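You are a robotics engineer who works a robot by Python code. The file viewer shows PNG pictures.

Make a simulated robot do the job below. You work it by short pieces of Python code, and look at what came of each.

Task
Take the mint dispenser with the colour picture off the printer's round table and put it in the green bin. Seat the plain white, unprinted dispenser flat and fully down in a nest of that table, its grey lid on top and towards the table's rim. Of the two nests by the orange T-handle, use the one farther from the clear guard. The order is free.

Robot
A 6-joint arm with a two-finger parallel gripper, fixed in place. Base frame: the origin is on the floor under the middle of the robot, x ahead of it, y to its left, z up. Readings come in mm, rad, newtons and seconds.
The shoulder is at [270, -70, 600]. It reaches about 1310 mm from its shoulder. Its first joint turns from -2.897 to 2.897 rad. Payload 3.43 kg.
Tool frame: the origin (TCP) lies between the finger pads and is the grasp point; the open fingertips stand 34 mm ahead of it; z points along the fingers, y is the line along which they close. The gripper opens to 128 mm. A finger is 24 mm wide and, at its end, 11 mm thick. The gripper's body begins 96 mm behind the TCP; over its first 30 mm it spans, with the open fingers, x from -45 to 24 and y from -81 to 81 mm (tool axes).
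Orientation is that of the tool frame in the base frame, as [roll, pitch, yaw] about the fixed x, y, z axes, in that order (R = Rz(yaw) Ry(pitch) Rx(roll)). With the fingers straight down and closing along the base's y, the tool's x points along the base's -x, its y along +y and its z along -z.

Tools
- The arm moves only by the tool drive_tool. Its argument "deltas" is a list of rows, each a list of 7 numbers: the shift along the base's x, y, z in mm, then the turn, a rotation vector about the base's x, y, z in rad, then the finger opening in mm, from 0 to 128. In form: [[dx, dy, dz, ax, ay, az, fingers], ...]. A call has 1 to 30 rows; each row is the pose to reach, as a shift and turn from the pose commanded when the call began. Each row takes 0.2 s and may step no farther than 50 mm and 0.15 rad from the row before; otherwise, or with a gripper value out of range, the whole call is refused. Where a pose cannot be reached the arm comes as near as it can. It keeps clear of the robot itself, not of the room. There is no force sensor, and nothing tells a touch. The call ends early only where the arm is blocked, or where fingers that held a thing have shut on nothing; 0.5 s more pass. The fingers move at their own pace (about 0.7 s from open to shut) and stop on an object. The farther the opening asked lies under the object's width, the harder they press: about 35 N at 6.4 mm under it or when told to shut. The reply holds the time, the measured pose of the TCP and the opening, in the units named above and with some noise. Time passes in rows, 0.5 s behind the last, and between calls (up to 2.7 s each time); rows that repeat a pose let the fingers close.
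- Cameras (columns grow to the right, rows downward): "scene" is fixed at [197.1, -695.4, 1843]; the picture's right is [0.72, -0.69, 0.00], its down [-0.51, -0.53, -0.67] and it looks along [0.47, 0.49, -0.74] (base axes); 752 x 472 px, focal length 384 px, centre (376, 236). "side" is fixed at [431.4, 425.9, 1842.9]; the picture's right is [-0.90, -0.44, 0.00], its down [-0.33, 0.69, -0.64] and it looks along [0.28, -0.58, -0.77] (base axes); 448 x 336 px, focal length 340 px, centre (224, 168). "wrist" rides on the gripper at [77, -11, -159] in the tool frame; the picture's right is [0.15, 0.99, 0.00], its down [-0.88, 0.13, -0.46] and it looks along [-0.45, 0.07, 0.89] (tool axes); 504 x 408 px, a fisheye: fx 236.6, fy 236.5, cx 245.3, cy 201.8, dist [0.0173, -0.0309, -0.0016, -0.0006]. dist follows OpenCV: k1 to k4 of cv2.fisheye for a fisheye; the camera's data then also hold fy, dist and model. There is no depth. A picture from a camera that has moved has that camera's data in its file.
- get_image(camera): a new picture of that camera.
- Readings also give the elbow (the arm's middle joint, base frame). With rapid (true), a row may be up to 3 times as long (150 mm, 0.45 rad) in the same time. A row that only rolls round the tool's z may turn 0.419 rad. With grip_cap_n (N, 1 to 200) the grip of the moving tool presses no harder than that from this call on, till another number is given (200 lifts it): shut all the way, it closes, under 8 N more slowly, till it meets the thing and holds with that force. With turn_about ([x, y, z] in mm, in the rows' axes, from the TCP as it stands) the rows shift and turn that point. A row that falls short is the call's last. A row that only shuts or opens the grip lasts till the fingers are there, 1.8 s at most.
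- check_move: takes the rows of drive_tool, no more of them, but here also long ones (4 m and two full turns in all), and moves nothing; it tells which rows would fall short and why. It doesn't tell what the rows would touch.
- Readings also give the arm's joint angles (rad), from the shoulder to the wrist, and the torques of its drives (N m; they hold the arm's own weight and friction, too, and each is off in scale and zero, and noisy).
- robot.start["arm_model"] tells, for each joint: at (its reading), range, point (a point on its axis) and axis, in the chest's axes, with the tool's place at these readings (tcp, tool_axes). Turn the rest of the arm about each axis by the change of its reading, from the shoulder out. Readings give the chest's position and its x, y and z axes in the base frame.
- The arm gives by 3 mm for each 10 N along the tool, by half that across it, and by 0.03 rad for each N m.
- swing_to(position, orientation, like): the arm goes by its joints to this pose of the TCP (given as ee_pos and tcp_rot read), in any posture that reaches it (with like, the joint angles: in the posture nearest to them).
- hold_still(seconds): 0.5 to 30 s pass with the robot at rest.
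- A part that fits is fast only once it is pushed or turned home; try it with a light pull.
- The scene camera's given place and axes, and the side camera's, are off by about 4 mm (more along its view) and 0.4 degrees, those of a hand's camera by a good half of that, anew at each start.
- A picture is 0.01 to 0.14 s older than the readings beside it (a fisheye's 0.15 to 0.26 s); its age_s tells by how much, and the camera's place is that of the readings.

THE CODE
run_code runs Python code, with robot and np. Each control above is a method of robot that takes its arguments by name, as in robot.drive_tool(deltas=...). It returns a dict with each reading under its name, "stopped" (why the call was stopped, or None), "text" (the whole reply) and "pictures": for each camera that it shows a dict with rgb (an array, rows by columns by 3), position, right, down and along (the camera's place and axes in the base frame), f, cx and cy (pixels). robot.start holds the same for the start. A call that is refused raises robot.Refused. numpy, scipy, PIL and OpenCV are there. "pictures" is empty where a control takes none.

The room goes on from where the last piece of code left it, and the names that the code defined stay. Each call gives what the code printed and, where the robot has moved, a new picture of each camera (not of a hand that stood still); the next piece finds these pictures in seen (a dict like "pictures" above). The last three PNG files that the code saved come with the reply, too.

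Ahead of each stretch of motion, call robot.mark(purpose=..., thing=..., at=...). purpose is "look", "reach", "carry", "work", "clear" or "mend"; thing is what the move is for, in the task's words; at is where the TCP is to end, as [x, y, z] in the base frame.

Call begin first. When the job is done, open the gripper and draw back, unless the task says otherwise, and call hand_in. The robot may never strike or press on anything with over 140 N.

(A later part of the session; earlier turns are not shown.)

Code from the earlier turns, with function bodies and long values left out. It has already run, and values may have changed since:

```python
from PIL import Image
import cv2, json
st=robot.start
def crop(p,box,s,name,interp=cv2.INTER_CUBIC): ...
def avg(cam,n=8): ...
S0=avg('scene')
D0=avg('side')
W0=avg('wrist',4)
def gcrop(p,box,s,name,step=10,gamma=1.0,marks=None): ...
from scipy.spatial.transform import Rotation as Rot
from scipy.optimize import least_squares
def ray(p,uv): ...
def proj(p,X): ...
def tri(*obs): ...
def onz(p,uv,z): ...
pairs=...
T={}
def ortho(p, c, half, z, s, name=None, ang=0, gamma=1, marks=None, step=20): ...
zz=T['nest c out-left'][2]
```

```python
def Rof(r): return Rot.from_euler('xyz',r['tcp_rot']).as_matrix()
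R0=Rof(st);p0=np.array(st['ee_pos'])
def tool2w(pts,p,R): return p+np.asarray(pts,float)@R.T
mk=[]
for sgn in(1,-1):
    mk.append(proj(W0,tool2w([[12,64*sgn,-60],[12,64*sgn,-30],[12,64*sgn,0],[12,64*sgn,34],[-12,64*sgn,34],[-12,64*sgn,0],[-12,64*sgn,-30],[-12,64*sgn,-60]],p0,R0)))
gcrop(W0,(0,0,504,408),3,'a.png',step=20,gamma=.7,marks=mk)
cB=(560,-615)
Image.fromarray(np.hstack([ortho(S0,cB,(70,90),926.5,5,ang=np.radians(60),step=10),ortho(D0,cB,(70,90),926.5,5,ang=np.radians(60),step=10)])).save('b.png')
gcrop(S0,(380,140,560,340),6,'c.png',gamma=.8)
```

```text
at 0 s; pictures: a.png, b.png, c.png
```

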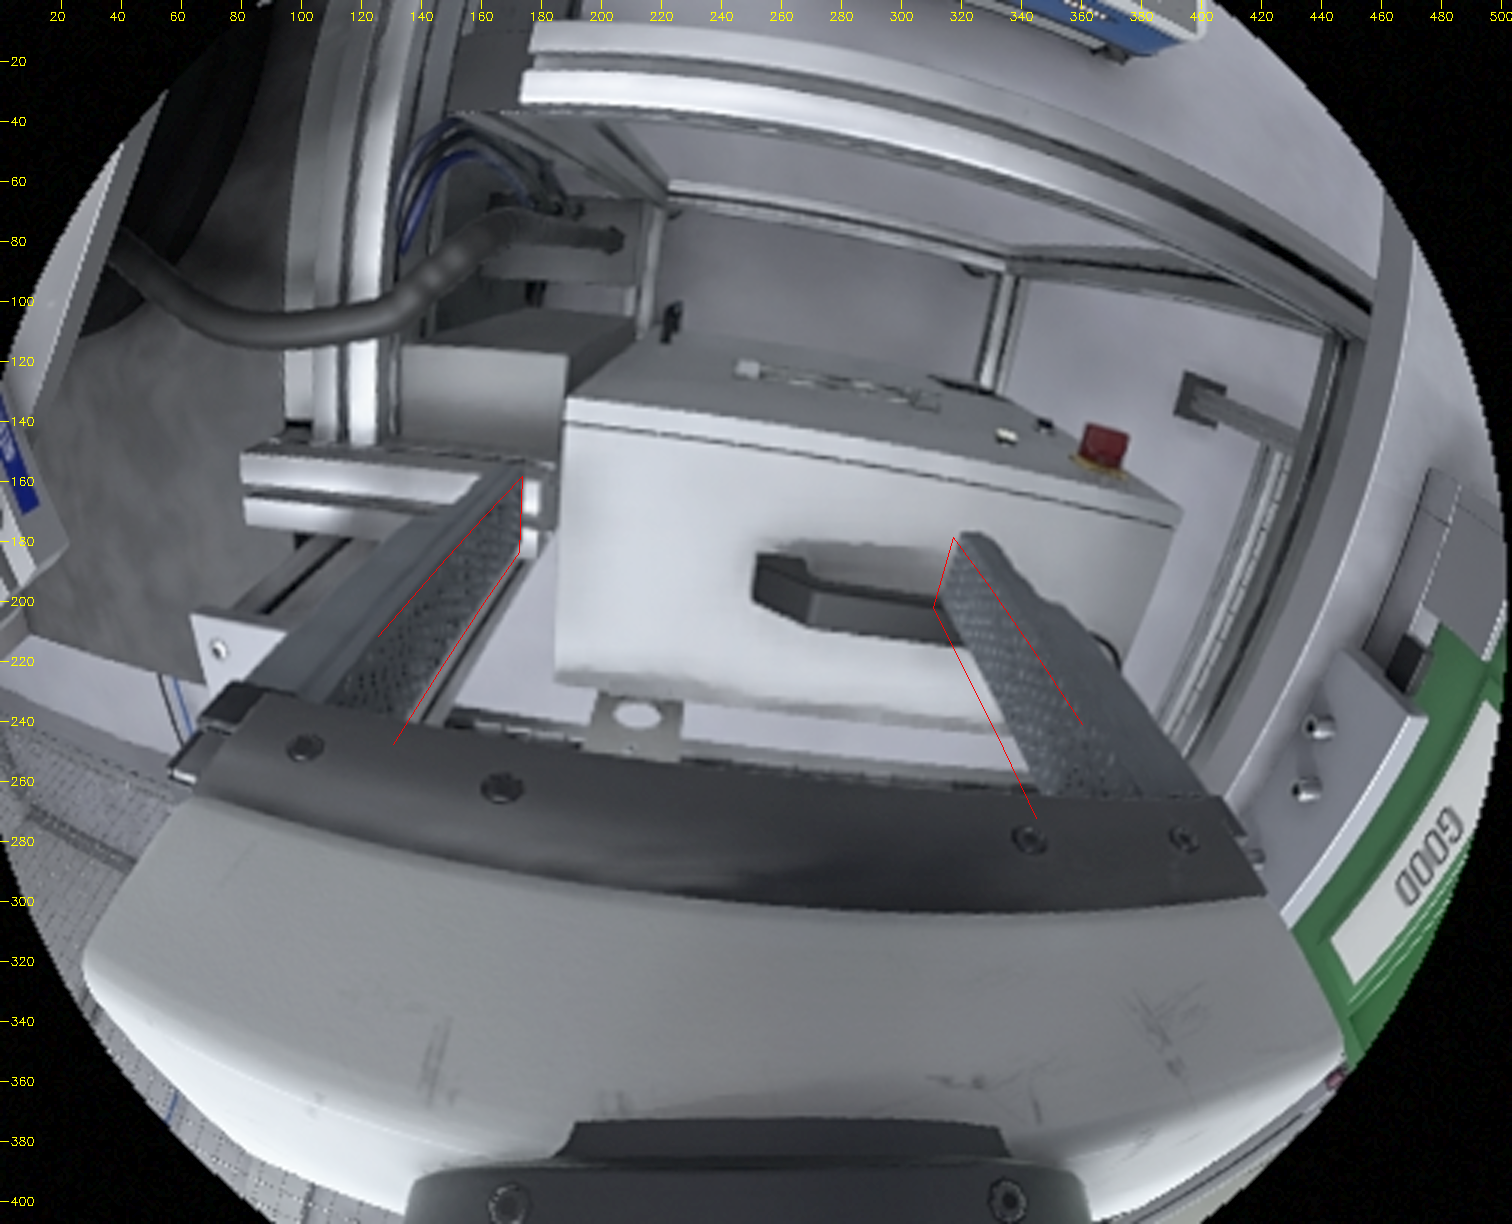

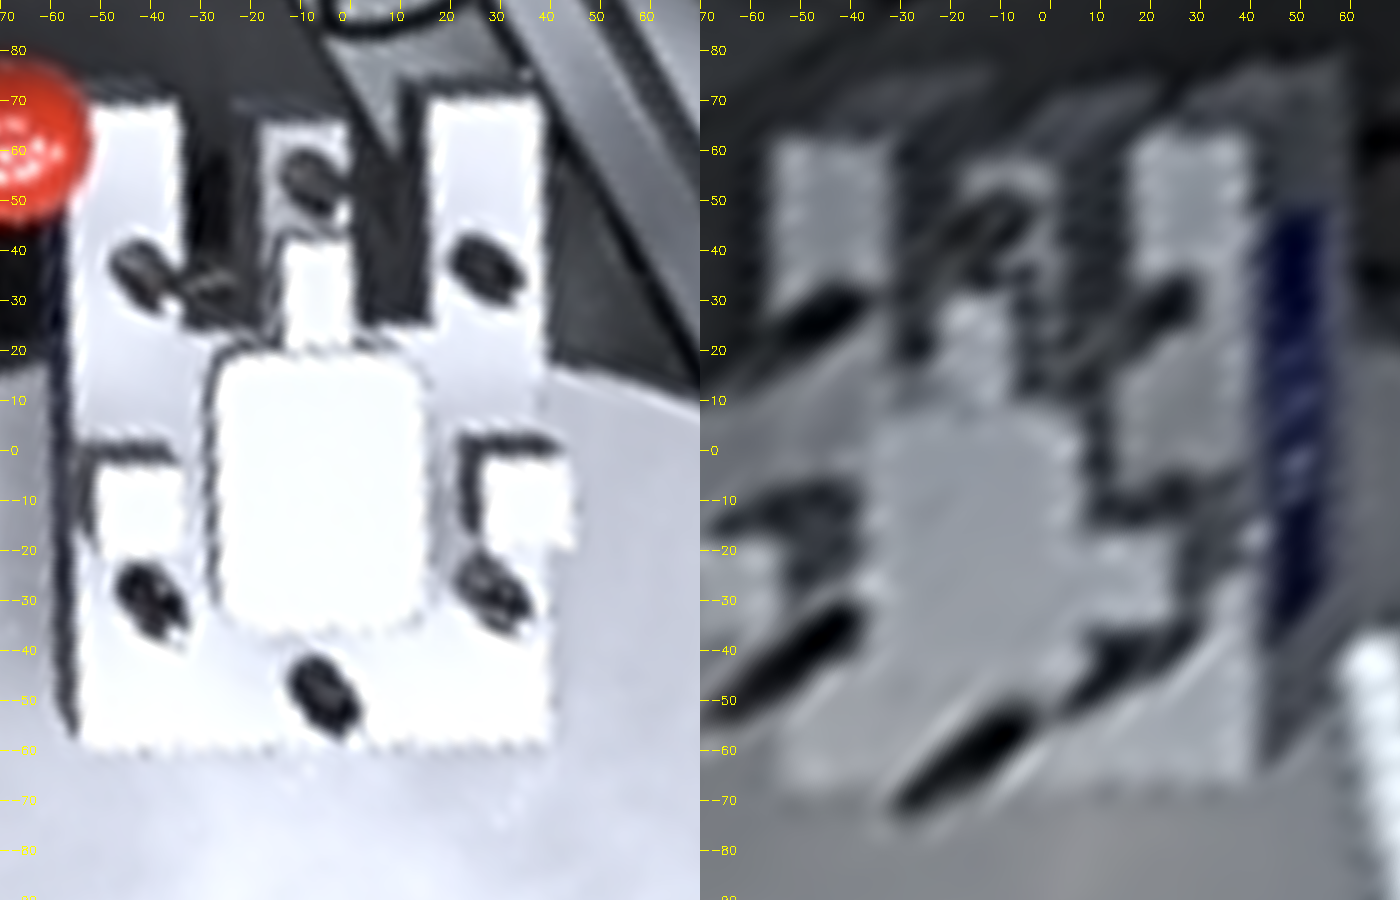

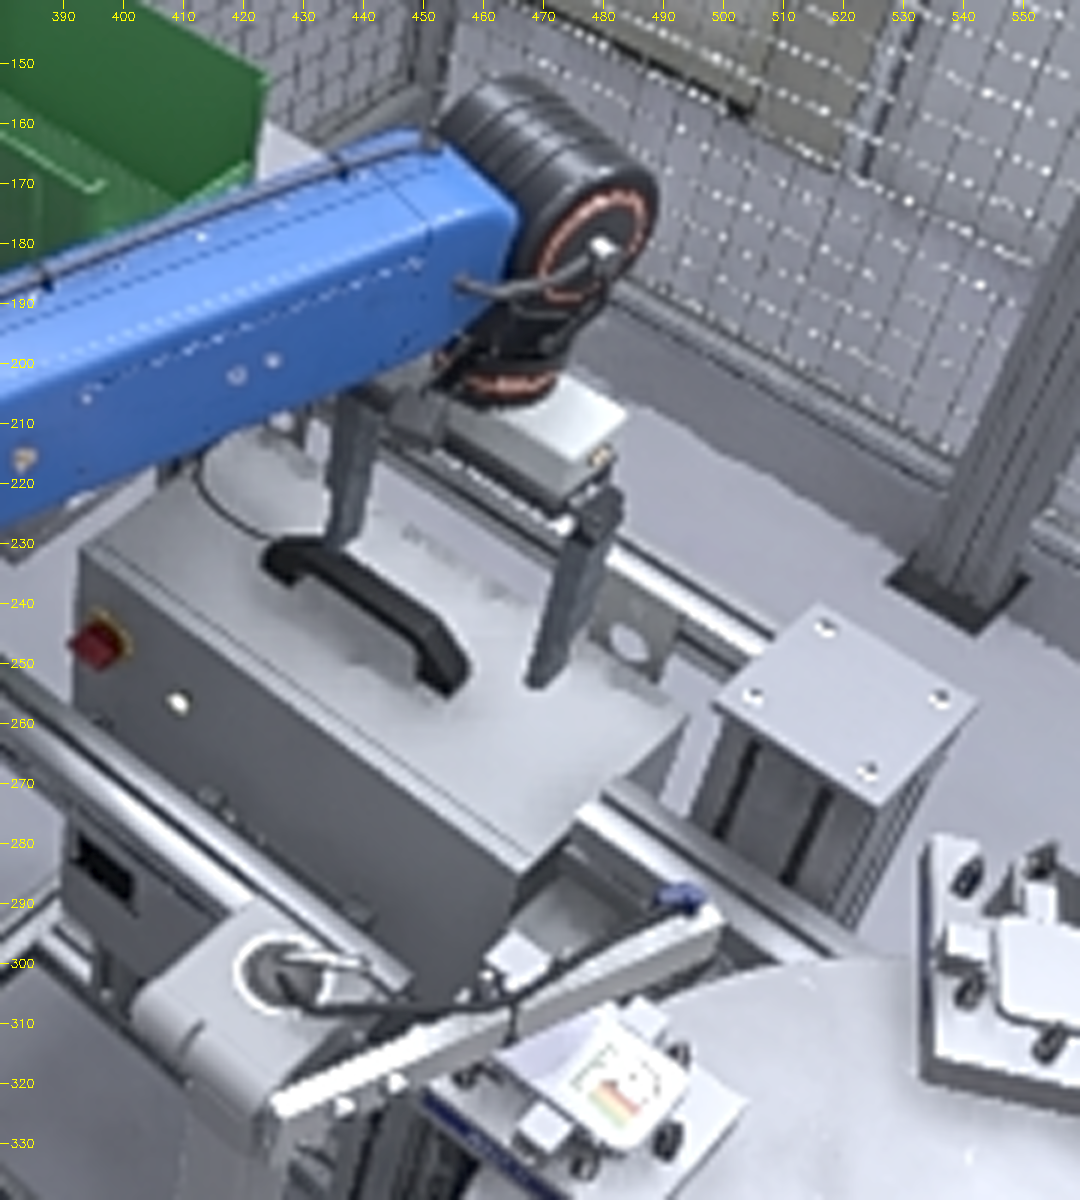

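```python
for i in range(3):
    r=robot.get_image(camera='wrist'); print({k:v for k,v in r.items() if k not in('pictures',)}, r['pictures']['wrist']['position'], r['pictures']['wrist']['along']*1000)
print('post screw',tri((S0,(505,255.3)),(W0,(72.5,216))))
print('post corner',tri((S0,(498,256.5)),(W0,(94,210))))
print('box corner',tri((S0,(466,285)),(W0,(187.5,132))))
print('box corner2',tri((S0,(392.5,231)),(W0,(394,169))))
print('lamp',tri((S0,(409.3,256.5)),(W0,(335,145))))
print('lug',tri((S0,(484.3,246.5)),(W0,(212,238))))
for uv in [(414,298),(422,289.5),(438,308),(423,323)]: print('col top S',onz(S0,uv,1040))
for uv in [(263.5,133),(268.5,123),(289,128),(284,141)]: print('col top D',onz(D0,uv,1040))
mk=[];mk2=[]
for sgn in(1,-1):
    q=tool2w([[12,64*sgn,-96],[12,64*sgn,34],[-12,64*sgn,34],[-12,75*sgn,34],[12,75*sgn,34],[12,81*sgn,-96]],p0,R0)
    mk.append(proj(S0,q));mk2.append(proj(D0,q))
gcrop(S0,(420,190,500,265),12,'a.png',marks=mk)
gcrop(D0,(135,95,235,200),10,'b.png',marks=mk2,gamma=.7)
p_cmd=p0.copy();R_cmd=Rot.from_euler('xyz',[np.pi,0,np.pi]).as_matrix();g_cmd=128.
def Rtool(xdir_deg,tilt_deg=0):
    # tool x (camera side) points to azimuth xdir; the hand leans back towards that side by tilt
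    a=np.radians(xdir_deg);t=np.radians(tilt_deg);h=np.array([np.cos(a),np.sin(a),0]);up=np.array([0,0,1.])
    z=-np.cos(t)*up-np.sin(t)*h; x=np.cos(t)*h-np.sin(t)*up
    return np.stack([x,np.cross(z,x),z],1)
def row(p,R,g): return [*map(float,np.asarray(p)-p_cmd),*map(float,Rot.from_matrix(R@R_cmd.T).as_rotvec()),float(g)]
print(robot.check_move(deltas=[row((762,-400,1050),Rtool(90,18),76),row((762,-472,970),Rtool(90,18),76),row((762,-400,1050),Rtool(90,18),76),row((987,60,1160),Rtool(90,18),76),row((987,60,1010),Rtool(90,18),76),row((987,60,1160),Rtool(90,18),76),row((835,176,1160),Rtool(19,0),76),row((835,176,1003),Rtool(19,0),76),row((835,176,1160),Rtool(19,0),76),row((700,-250,1160),Rtool(90,0),76),row((545,-612,1160),Rtool(150,0),76),row((545,-612,970),Rtool(150,0),76)])['text'])
```

```text
{'stopped': None, 'text': 'taken', 'taken': ''} [ 890.  -276.4 1084.1] [ 450.6   67.1 -890.2]
{'stopped': None, 'text': 'taken', 'taken': ''} [ 890.  -276.4 1084.1] [ 450.6   67.1 -890.2]
{'stopped': None, 'text': 'taken', 'taken': ''} [ 890.  -276.4 1084.1] [ 450.6   67.1 -890.2]
post screw (array([1010.2, -427.4,  924.1]), array([ 0.1, -0.1,  0.1, -0.5]))
post corner (array([1008.2, -409.7,  906.6]), array([ 0.5, -0.6,  0.7, -2.4]))
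box corner (array([ 963.2, -353.5,  734.8]), array([-0.1,  0. , -0.1,  0.1]))
box corner2 (array([964.2,   7. , 730.8]), array([0.1, 0.3, 0.5, 0.3]))
lamp (array([957.9, -95.6, 667.8]), array([0.2, 0.2, 0.5, 0. ]))
lug (array([1140.3, -298.9,  750.8]), array([-0.5,  0.4, -0.5,  1.2]))
col top S [ 628.4 -382.7 1040. ]
col top S [ 661.5 -379.6 1040. ]
col top S [ 649.1 -442.1 1040. ]
col top S [ 592.4 -444.  1040. ]
col top D [ 672.1 -376.9 1040. ]
col top D [ 674.8 -430.6 1040. ]
col top D [ 602.8 -437.7 1040. ]
col top D [ 597.4 -371.3 1040. ]
would fall short: row 4, 5, 6, 7, 8, 9, 10, 11 (row 4: joint 5 at its end (1 is at the shoulder); short by 151.0 mm and 0.0 rad; another posture of the arm reaches the last pose)
at 0 s; pictures: scene, wrist, side, a.png, b.png
```

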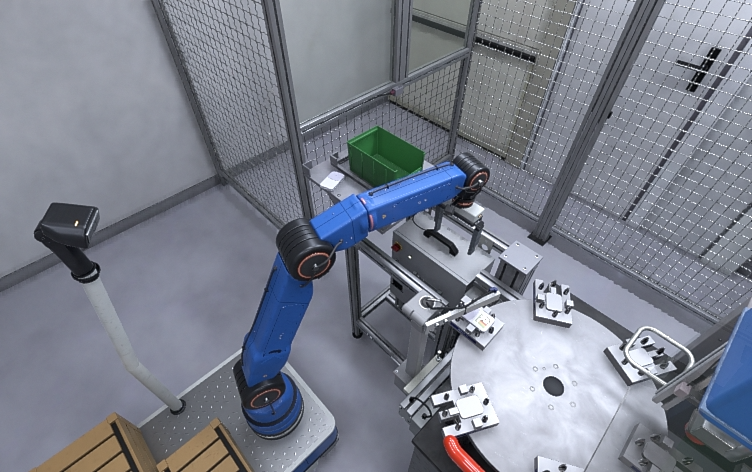

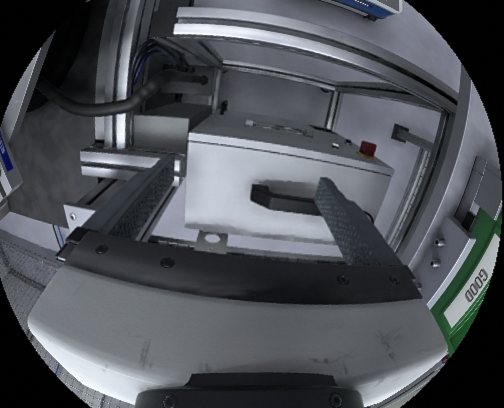

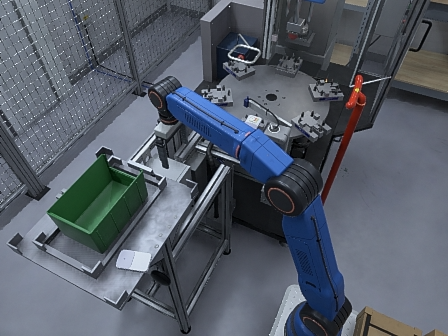

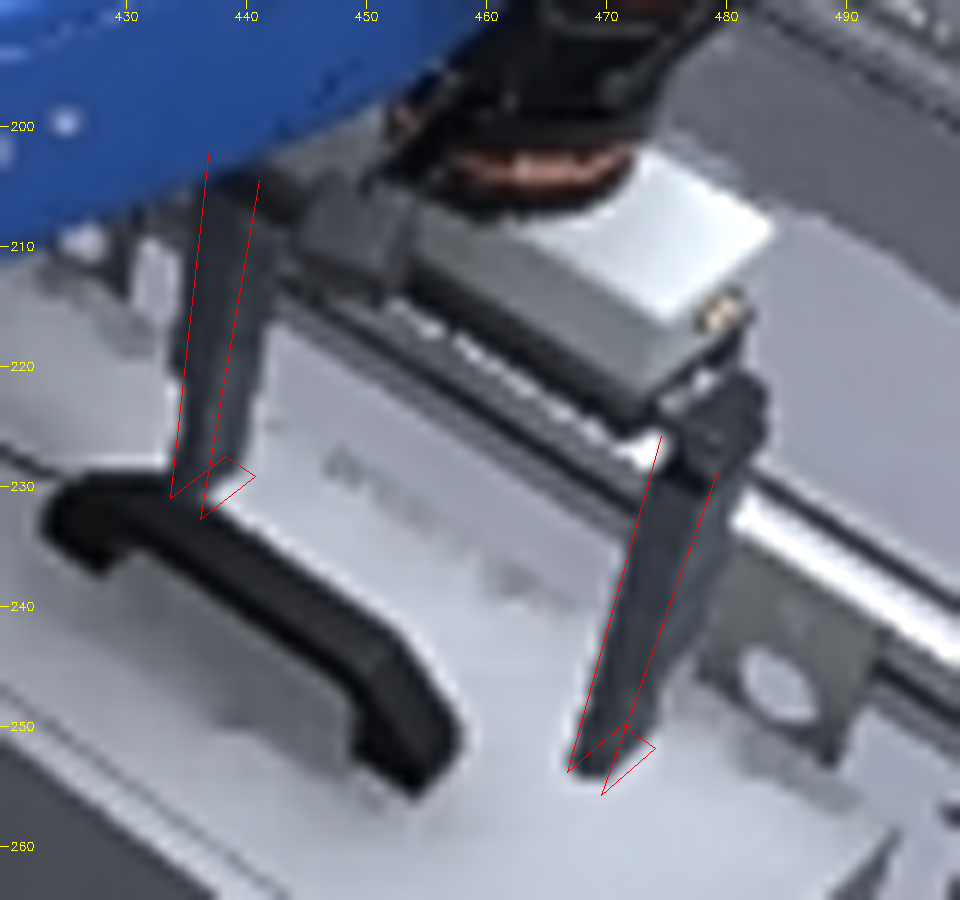

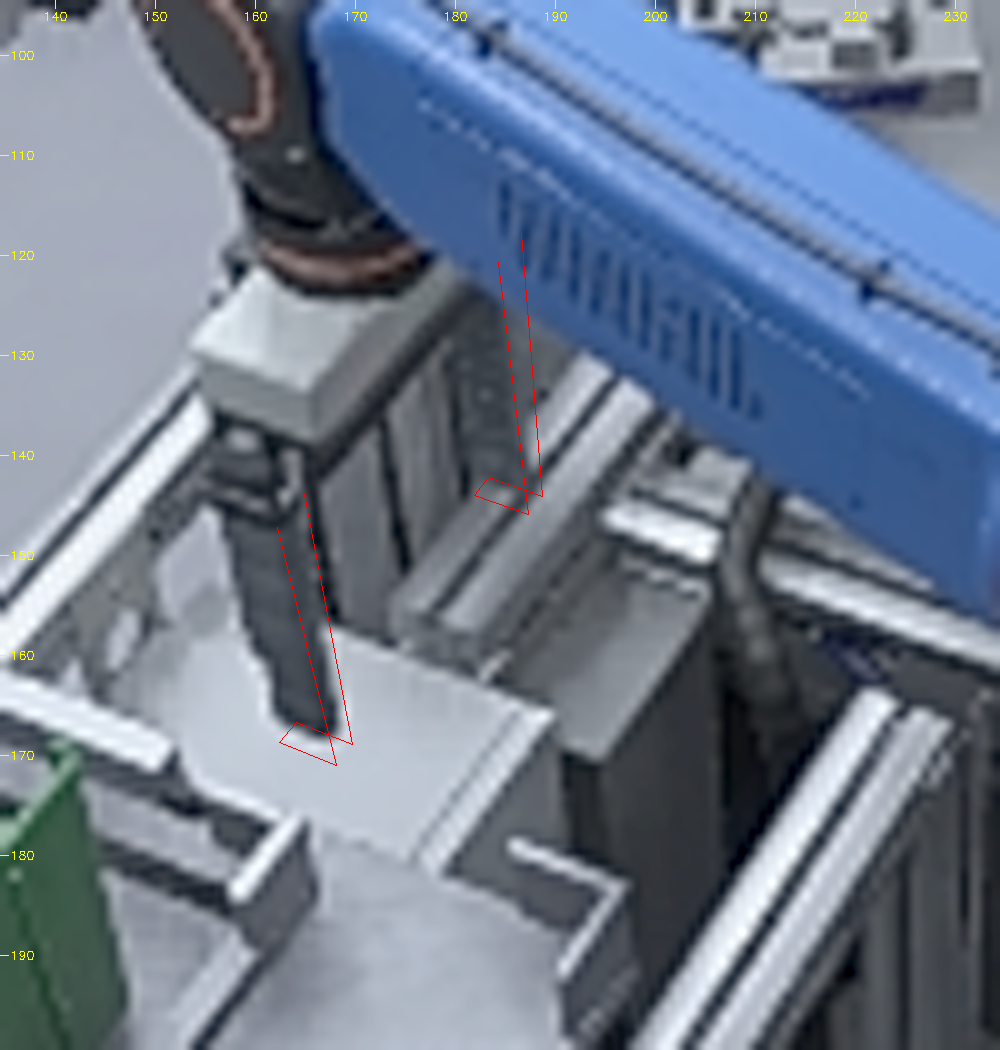

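```python
am=st['arm_model'];Cp=np.array(st['chest position']);CA=np.array(st['chest axes']).T
q0=np.array(am['at']);rng=np.array(am['range'])
def fk(q,all=False):
    R=np.eye(3);t=np.zeros(3);pts=[]
    for i in range(7):
        a=np.array(am['axis'][i]);c=np.array(am['point'][i]);pts.append(Cp+CA@(R@c+t))
        if i==2: continue
        Ri=Rot.from_rotvec(a/np.linalg.norm(a)*(q[i]-q0[i])).as_matrix()
        t=R@(c-Ri@c)+t;R=R@Ri
    p=Cp+CA@(R@np.array(am['tcp'])+t);Rt=CA@R@np.array(am['tool_axes']).T
    return (p,Rt,pts) if all else (p,Rt)
print(fk(q0))
def ik(p,R,qi=None):
    qi=q0 if qi is None else qi
    def f(x):
        q=np.insert(x,2,0);a,b=fk(q);return np.r_[(a-p)/300,Rot.from_matrix(b@R.T).as_rotvec()]
    s=least_squares(f,np.delete(qi,2));return np.insert(s.x,2,0)
for p,R in [((762,-400,1050),Rtool(90,18)),((762,-472,970),Rtool(90,18)),((987,60,1160),Rtool(90,18)),((987,60,1140),Rtool(90,0)),((987,60,1100),Rtool(90,0)),((987,-60,1100),Rtool(90,18)),((987,60,1010),Rtool(90,18)),((915,130,1135),Rtool(50,0)),((835,176,1100),Rtool(19,0)),((835,176,1060),Rtool(19,0)),((835,176,1003),Rtool(19,0)),((835,176,1003),Rtool(199,0)),((700,-250,1060),Rtool(90,0)),((620,-430,1110),Rtool(120,0)),((545,-612,1100),Rtool(150,0)),((545,-612,1050),Rtool(150,0)),((545,-612,970),Rtool(150,0)),((545,-612,970),Rtool(330,0))]:
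    q=ik(np.array(p,float),R);print(p,np.round(q,2).tolist(),fk(q,1)[2][3])
```

```text
(array([ 964.4, -264.3,  928.9]), array([[-1., -0.,  0.],
       [ 0.,  1., -0.],
       [-0., -0., -1.]]))
(762, -400, 1050) [0.47, 0.06, 0.0, 1.36, -0.28, 1.58, 1.07] [ 339.9 -105.5 1168.3]
(762, -472, 970) [0.58, 0.1, 0.0, 1.47, -0.26, 1.4, 1.01] [ 355.1 -125.7 1164.6]
(987, 60, 1160) [-0.29, 0.67, 0.0, 0.17, -0.43, 2.31, 1.56] [ 643.3   40.3 1021.7]
(987, 60, 1140) [-0.18, 0.66, 0.0, 0.17, -0.0, 2.29, 1.75] [ 651.5   -0.6 1023.1]
(987, 60, 1100) [-0.18, 0.53, 0.0, 0.53, -0.0, 2.09, 1.75] [ 591.   -11.5 1072.1]
(987, -60, 1100) [-0.12, 0.47, 0.0, 0.65, -0.35, 2.03, 1.54] [ 569.4  -33.1 1088.1]
(987, 60, 1010) [-0.28, 0.43, 0.0, 0.93, -0.32, 1.86, 1.77] [ 538.5    8.  1101.1]
(915, 130, 1135) [-0.3, 0.42, 0.0, 0.63, -0.0, 2.09, 2.57] [ 533.    11.8 1103.4]
(835, 176, 1100) [-0.41, 0.22, 0.0, 1.01, -0.0, 1.91, 3.22] [ 426.4   -1.6 1147.8]
(835, 176, 1060) [-0.41, 0.19, 0.0, 1.14, -0.0, 1.81, 3.22] [ 409.9   -8.7 1153.1]
(835, 176, 1003) [-0.41, 0.16, 0.0, 1.3, -0.0, 1.68, 3.22] [ 394.8  -15.3 1157.4]
(835, 176, 1003) [-0.41, 0.16, 0.0, 1.3, -0.0, 1.68, 0.08] [ 394.8  -15.3 1157.4]
(700, -250, 1060) [0.4, -0.08, 0.0, 1.46, -0.0, 1.76, 1.17] [ 266.6  -68.1 1173.7]
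(620, -430, 1110) [0.8, 0.01, 0.0, 1.25, -0.0, 1.88, 0.25] [ 305.5 -106.1 1171.5]
(545, -612, 1100) [1.1, 0.21, 0.0, 1.03, -0.0, 1.9, -0.58] [ 343.  -213.6 1150.6]
(545, -612, 1050) [1.1, 0.17, 0.0, 1.19, -0.0, 1.78, -0.58] [ 333.5 -194.8 1156.3]
(545, -612, 970) [1.1, 0.14, 0.0, 1.4, -0.0, 1.6, -0.58] [ 325.3 -178.6 1160.5]
(545, -612, 970) [1.1, 0.14, 0.0, 1.4, -0.0, 1.6, -3.72] [ 325.3 -178.6 1160.5]
at 0 s; pictures: none, as the robot has not moved
```

```python
from scipy.interpolate import PchipInterpolator, CubicSpline
from scipy.spatial.transform import Slerp
print('T end',tri((S0,(449.5,441)),(D0,(350,104.5))))
def plan(wps,vmax=42,wmax=0.135,blend=40,ramp=2.0):
    # wps: list of (p,R,g); corner-rounded path with eased ends
    Ps=[p_cmd]+[np.array(w[0],float) for w in wps];Rs=[R_cmd]+[w[1] for w in wps];Gs=[g_cmd]+[w[2] for w in wps]
    seg=[max(np.linalg.norm(Ps[i+1]-Ps[i])/vmax,Rot.from_matrix(Rs[i+1]@Rs[i].T).magnitude()/wmax,1e-3) for i in range(len(wps))]
    s=np.r_[0,np.cumsum(seg)];L=s[-1];sl=Slerp(s,Rot.from_matrix(Rs));Ps=np.array(Ps)
    def at(u):
        h=min(blend/vmax,u,L-u);uu=np.clip(u+np.linspace(-h,h,21),0,L)
        return np.array([np.interp(uu,s,Ps[:,k]).mean() for k in range(3)]),sl(uu).mean().as_matrix(),float(np.interp(u,s,Gs))
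    n=2
    while True:
        k=np.arange(n)+.5;v=np.minimum(1,np.minimum(k,n-k)/ramp)
        if v.sum()>=L:break
        n+=1
    u=np.cumsum(v)/v.sum()*L
    return [at(min(x,L)) for x in u]
LOG=[]
def run(poses,**kw):
    global p_cmd,R_cmd,g_cmd,last
    for i in range(0,len(poses),30):
        ch=poses[i:i+30]
        last=robot.drive_tool(deltas=[row(*w) for w in ch],**kw)
        p_cmd,R_cmd,g_cmd=np.array(ch[-1][0],float),ch[-1][1],ch[-1][2]
        LOG.append((p_cmd,R_cmd,{k:v for k,v in last.items() if k!='pictures'}))
        print(last['text']);print('cmd',p_cmd,'err',np.array(last['ee_pos'])-p_cmd,'rot err mrad',Rot.from_matrix(Rof(last)@R_cmd.T).as_rotvec()*1000)
        if last['stopped']: print('STOPPED',last['stopped']);break
    return last
def chk(poses):
    idx=np.unique(np.linspace(0,len(poses)-1,min(30,len(poses))).round().astype(int))
    t=robot.check_move(deltas=[row(*poses[i]) for i in idx])['text'];print(len(poses),t);return 'fall short: row' not in t
ps=plan([((850,-370,1030),Rtool(100,15),80)])
if chk(ps):
    robot.mark(purpose='reach',thing='mint dispenser with the colour picture',at=[762,-472,970])
    run(ps)
    r1=last;W1=avg('wrist');S1=avg('scene');D1=avg('side')
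    gcrop(W1,(0,0,504,408),3,'a.png',step=20,gamma=.8)
```

```text
T end (array([ 440.7, -646.7, 1044. ]), array([ 1. , -0.8,  0.5,  0.4]))
13 every row is in reach
time_s: 3.7
ee_pos: [847.8, -369.7, 1031.8]
tcp_rot: [3.139, 0.257, 1.746]
gripper_width: 81.0
joint angles: [0.394, 0.162, 0.0, 1.253, -0.216, 1.581, 0.984]
joint torques: [-0.91, -36.74, 1.6, -15.16, -0.55, -0.18, -0.13]
elbow: [396.7, -122.3, 1157.7]
joints allow a turn about the tool's z of: [1.92, -3.84]
chest position: [271.0, -0.3, 598.0]
chest axes: [[1.0, 0.0, -0.0016], [0.0, 1.0, 0.0013], [0.0016, -0.0013, 1.0]]
cmd [ 850. -370. 1030.] err [-2.2  0.3  1.8] rot err mrad [ 5.2 -1.6  1.3]
at 4 s; pictures: scene, wrist, side, a.png
```

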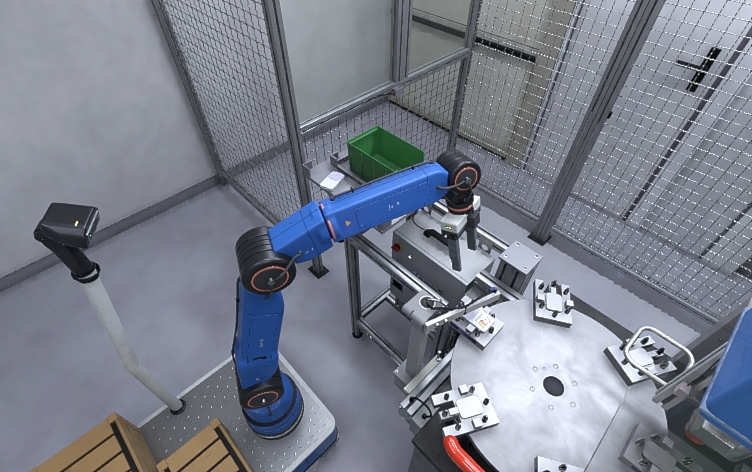

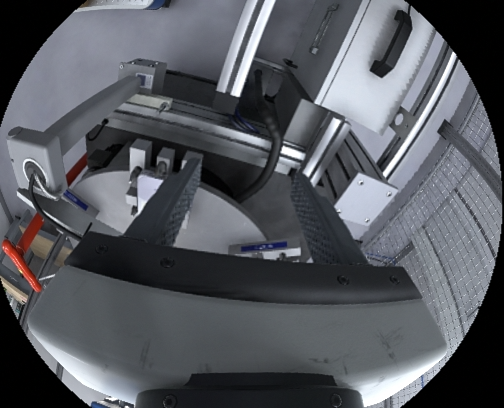

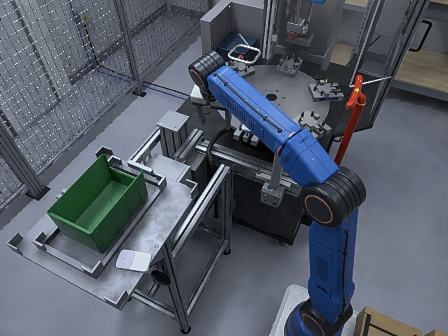

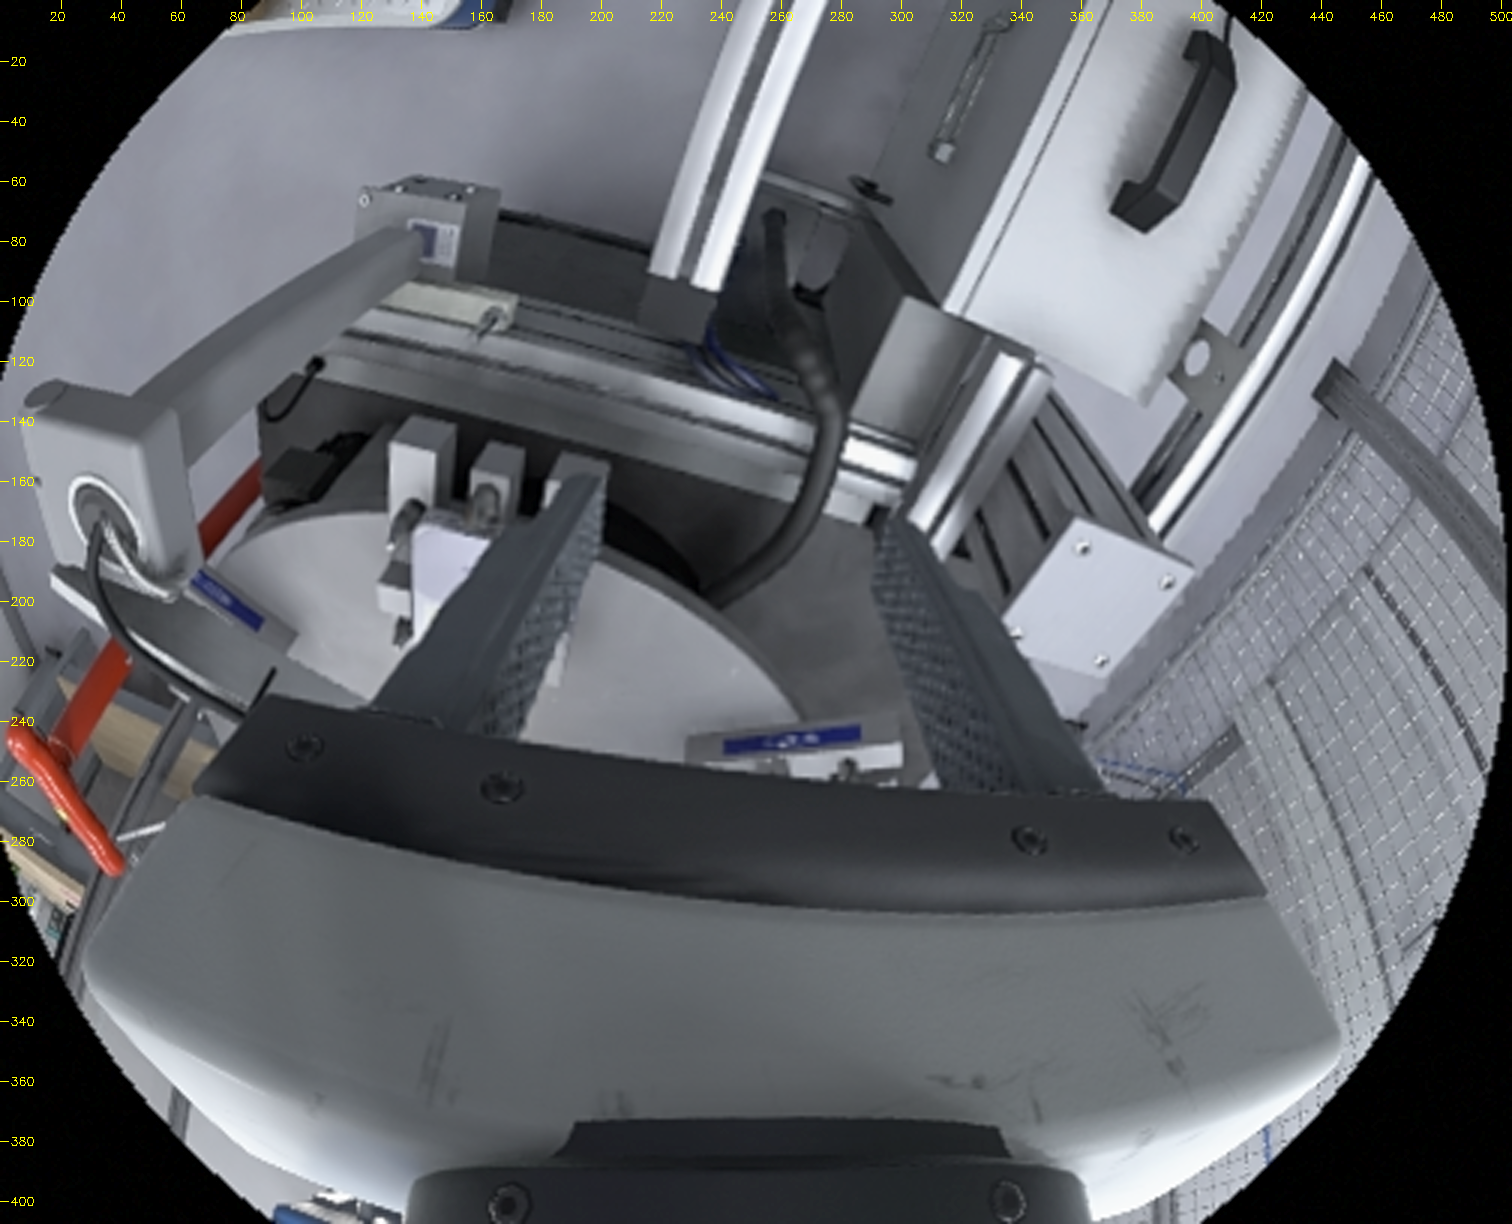

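```python
gcrop(W1,(0,115,130,250),9,'a.png',gamma=.8)
gcrop(W1,(115,125,215,240),11,'b.png',gamma=.8)
gcrop(S1,(395,195,510,345),8,'c.png',gamma=.8)
```

```text
at 4 s; pictures: a.png, b.png, c.png
```

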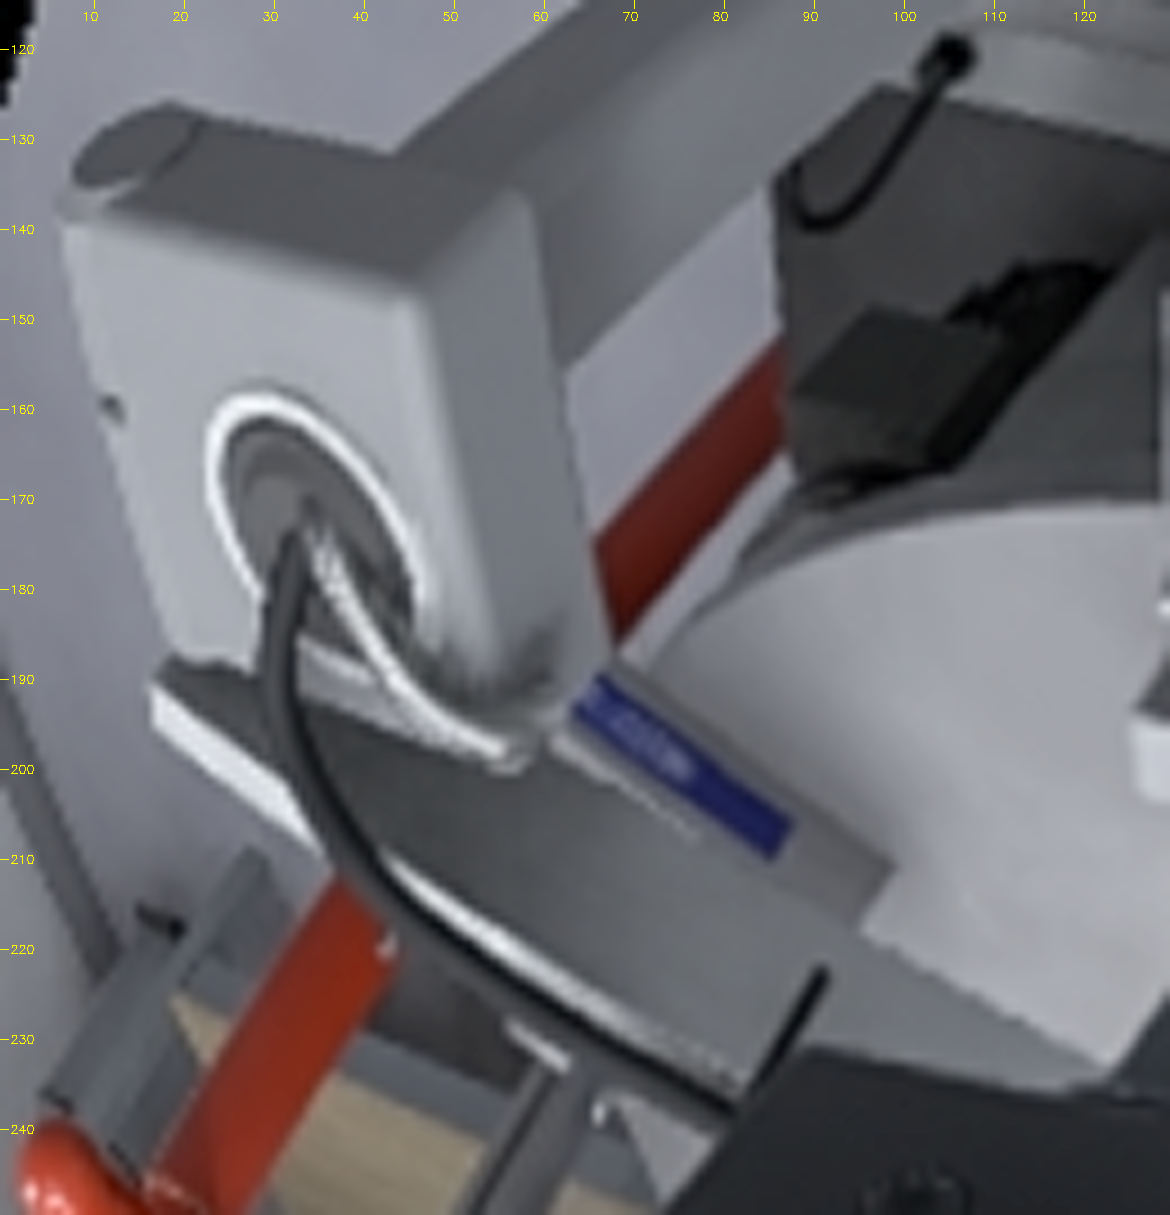

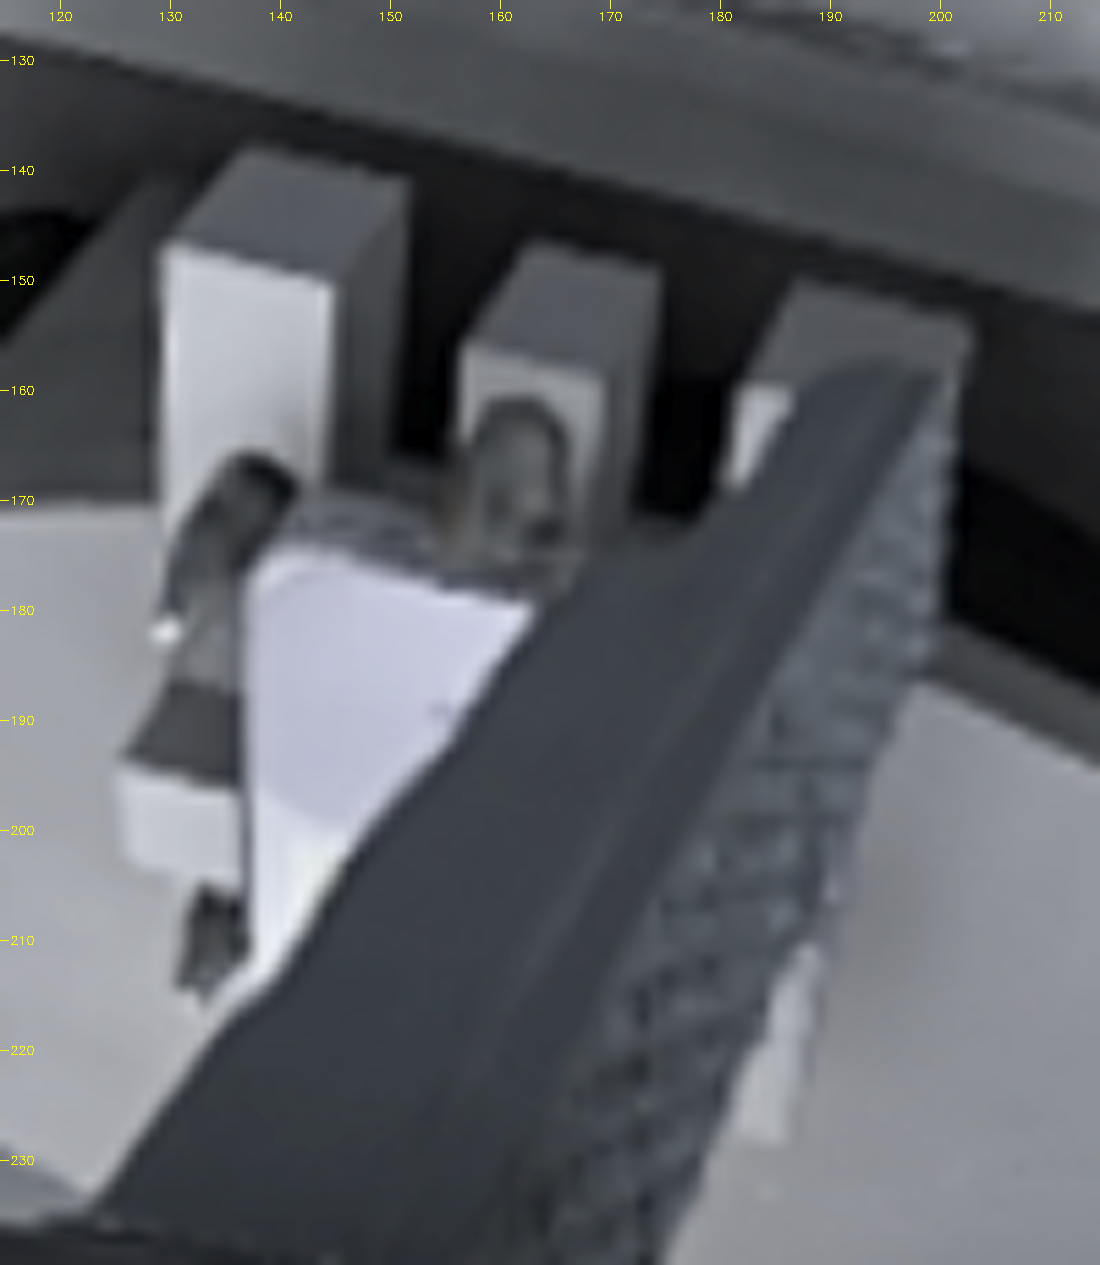

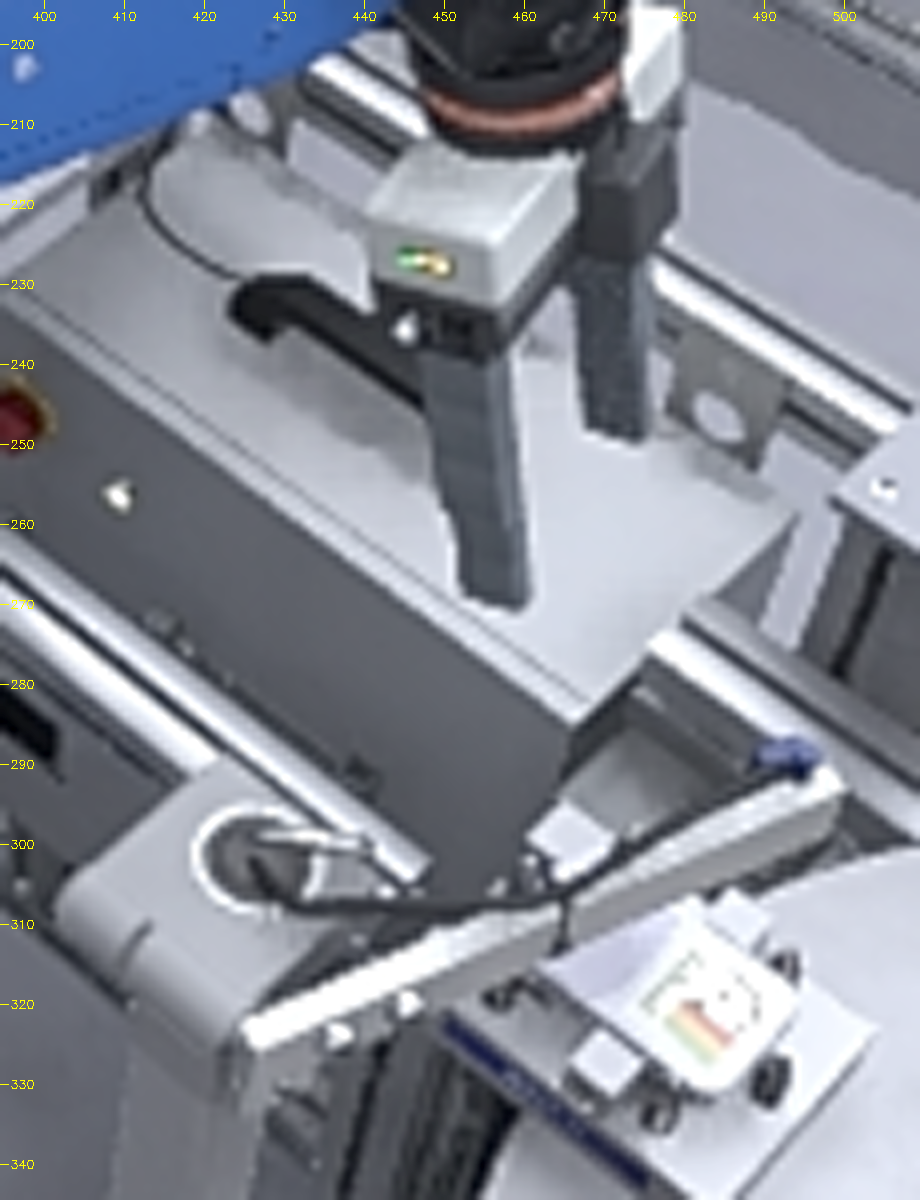

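```python
for k,a,b in [('ring',(426.3,301.7),(34.5,175)),('col corner',(423,289),(46,147.5)),('bar end',(424.5,322.5),(16.3,191)),('tie top',(464.8,306.5),(82.5,239)),('white cable',(440,300),(56,199)),('white cable2',(444,305.8),(56,199)),
 ('blk outer-left',(465.5,327.3),(125.2,194)),('blk in-left',(470.7,331.7),(126,202.7)),('plate inR',(504.5,323),(185.7,228.5)),('prong R-left',(460.3,299),(181.3,159)),('post s1',(505,255.3),(360.5,182)),('post s2',(517,244),(389,193.3)),('post s3',(536,255.7),(366.7,220)),('post s4',(524.2,267.8),(338.7,210.7)),('nestB corner',(481,381.5),(95,218.3))]:
    print(k,*tri((S1,a),(W1,b)))
```

```text
ring [ 644.5 -408.  1034.5] [-0.4 -0.   0.5  0.8]
col corner [ 668.7 -374.7 1030.2] [-0.9 -0.1  1.2  2. ]
bar end [ 596.7 -443.5 1036.6] [-0.6 -0.   0.6  0.9]
tie top [ 697.5 -482.7 1038.9] [-1.1  0.3  1.4  1.9]
white cable [ 671.9 -429.3 1036.4] [-0.3  0.   0.3  0.5]
white cable2 [ 666.6 -441.9 1029.8] [-2.   0.1  2.4  3.6]
blk outer-left [ 710.9 -496.8  939.6] [-0.8  0.2  0.8  1.1]
blk in-left [ 711.  -514.1  939.1] [-0.6  0.2  0.6  0.8]
plate inR [ 806.4 -557.7  921. ] [-1.   0.5  1.1  1.4]
prong R-left [ 781.1 -428.2  922.1] [-0.9  0.2  1.2  1.8]
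post s1 [1062.9 -409.3  861.6] [-0.3  0.4  0.6  0.6]
post s2 [1137.3 -409.   859.5] [-0.2  0.3  0.4  0.3]
post s3 [1134.5 -481.6  862.7] [-0.2  0.4  0.5  0.4]
post s4 [1062.7 -481.3  861.4] [-0.4  0.4  0.7  0.6]
nestB corner [ 632.3 -606.8  917. ] [-1.2  0.2  0.9  1.3]
at 4 s; pictures: none, as the robot has not moved
```

```python
ps=plan([((760,-448,1018),Rtool(90,15),76)])
if chk(ps):
    run(ps)
    r2=last;W2=avg('wrist');S2=avg('scene');D2=avg('side')
    gcrop(W2,(0,0,504,408),3,'a.png',step=20,gamma=.8)
    gcrop(W2,(170,80,330,260),7,'b.png',gamma=.8)
    gcrop(S2,(395,215,510,355),8,'c.png',gamma=.8)
```

```text
5 every row is in reach
time_s: 5.1
ee_pos: [756.6, -446.9, 1020.8]
tcp_rot: [-3.141, 0.258, 1.575]
gripper_width: 78.1
joint angles: [0.569, 0.091, 0.0, 1.367, -0.218, 1.541, 0.988]
joint torques: [-1.04, -32.57, 0.85, -16.85, -0.4, -0.14, -0.16]
elbow: [350.2, -123.0, 1165.7]
joints allow a turn about the tool's z of: [1.92, -4.014]
chest position: [270.9, -0.3, 598.0]
chest axes: [[1.0, 0.0001, -0.0015], [-0.0001, 1.0, 0.0015], [0.0015, -0.0015, 1.0]]
cmd [ 760. -448. 1018.] err [-3.4  1.1  2.8] rot err mrad [3.8 0.6 4.1]
at 5 s; pictures: scene, wrist, side, a.png, b.png, c.png
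```

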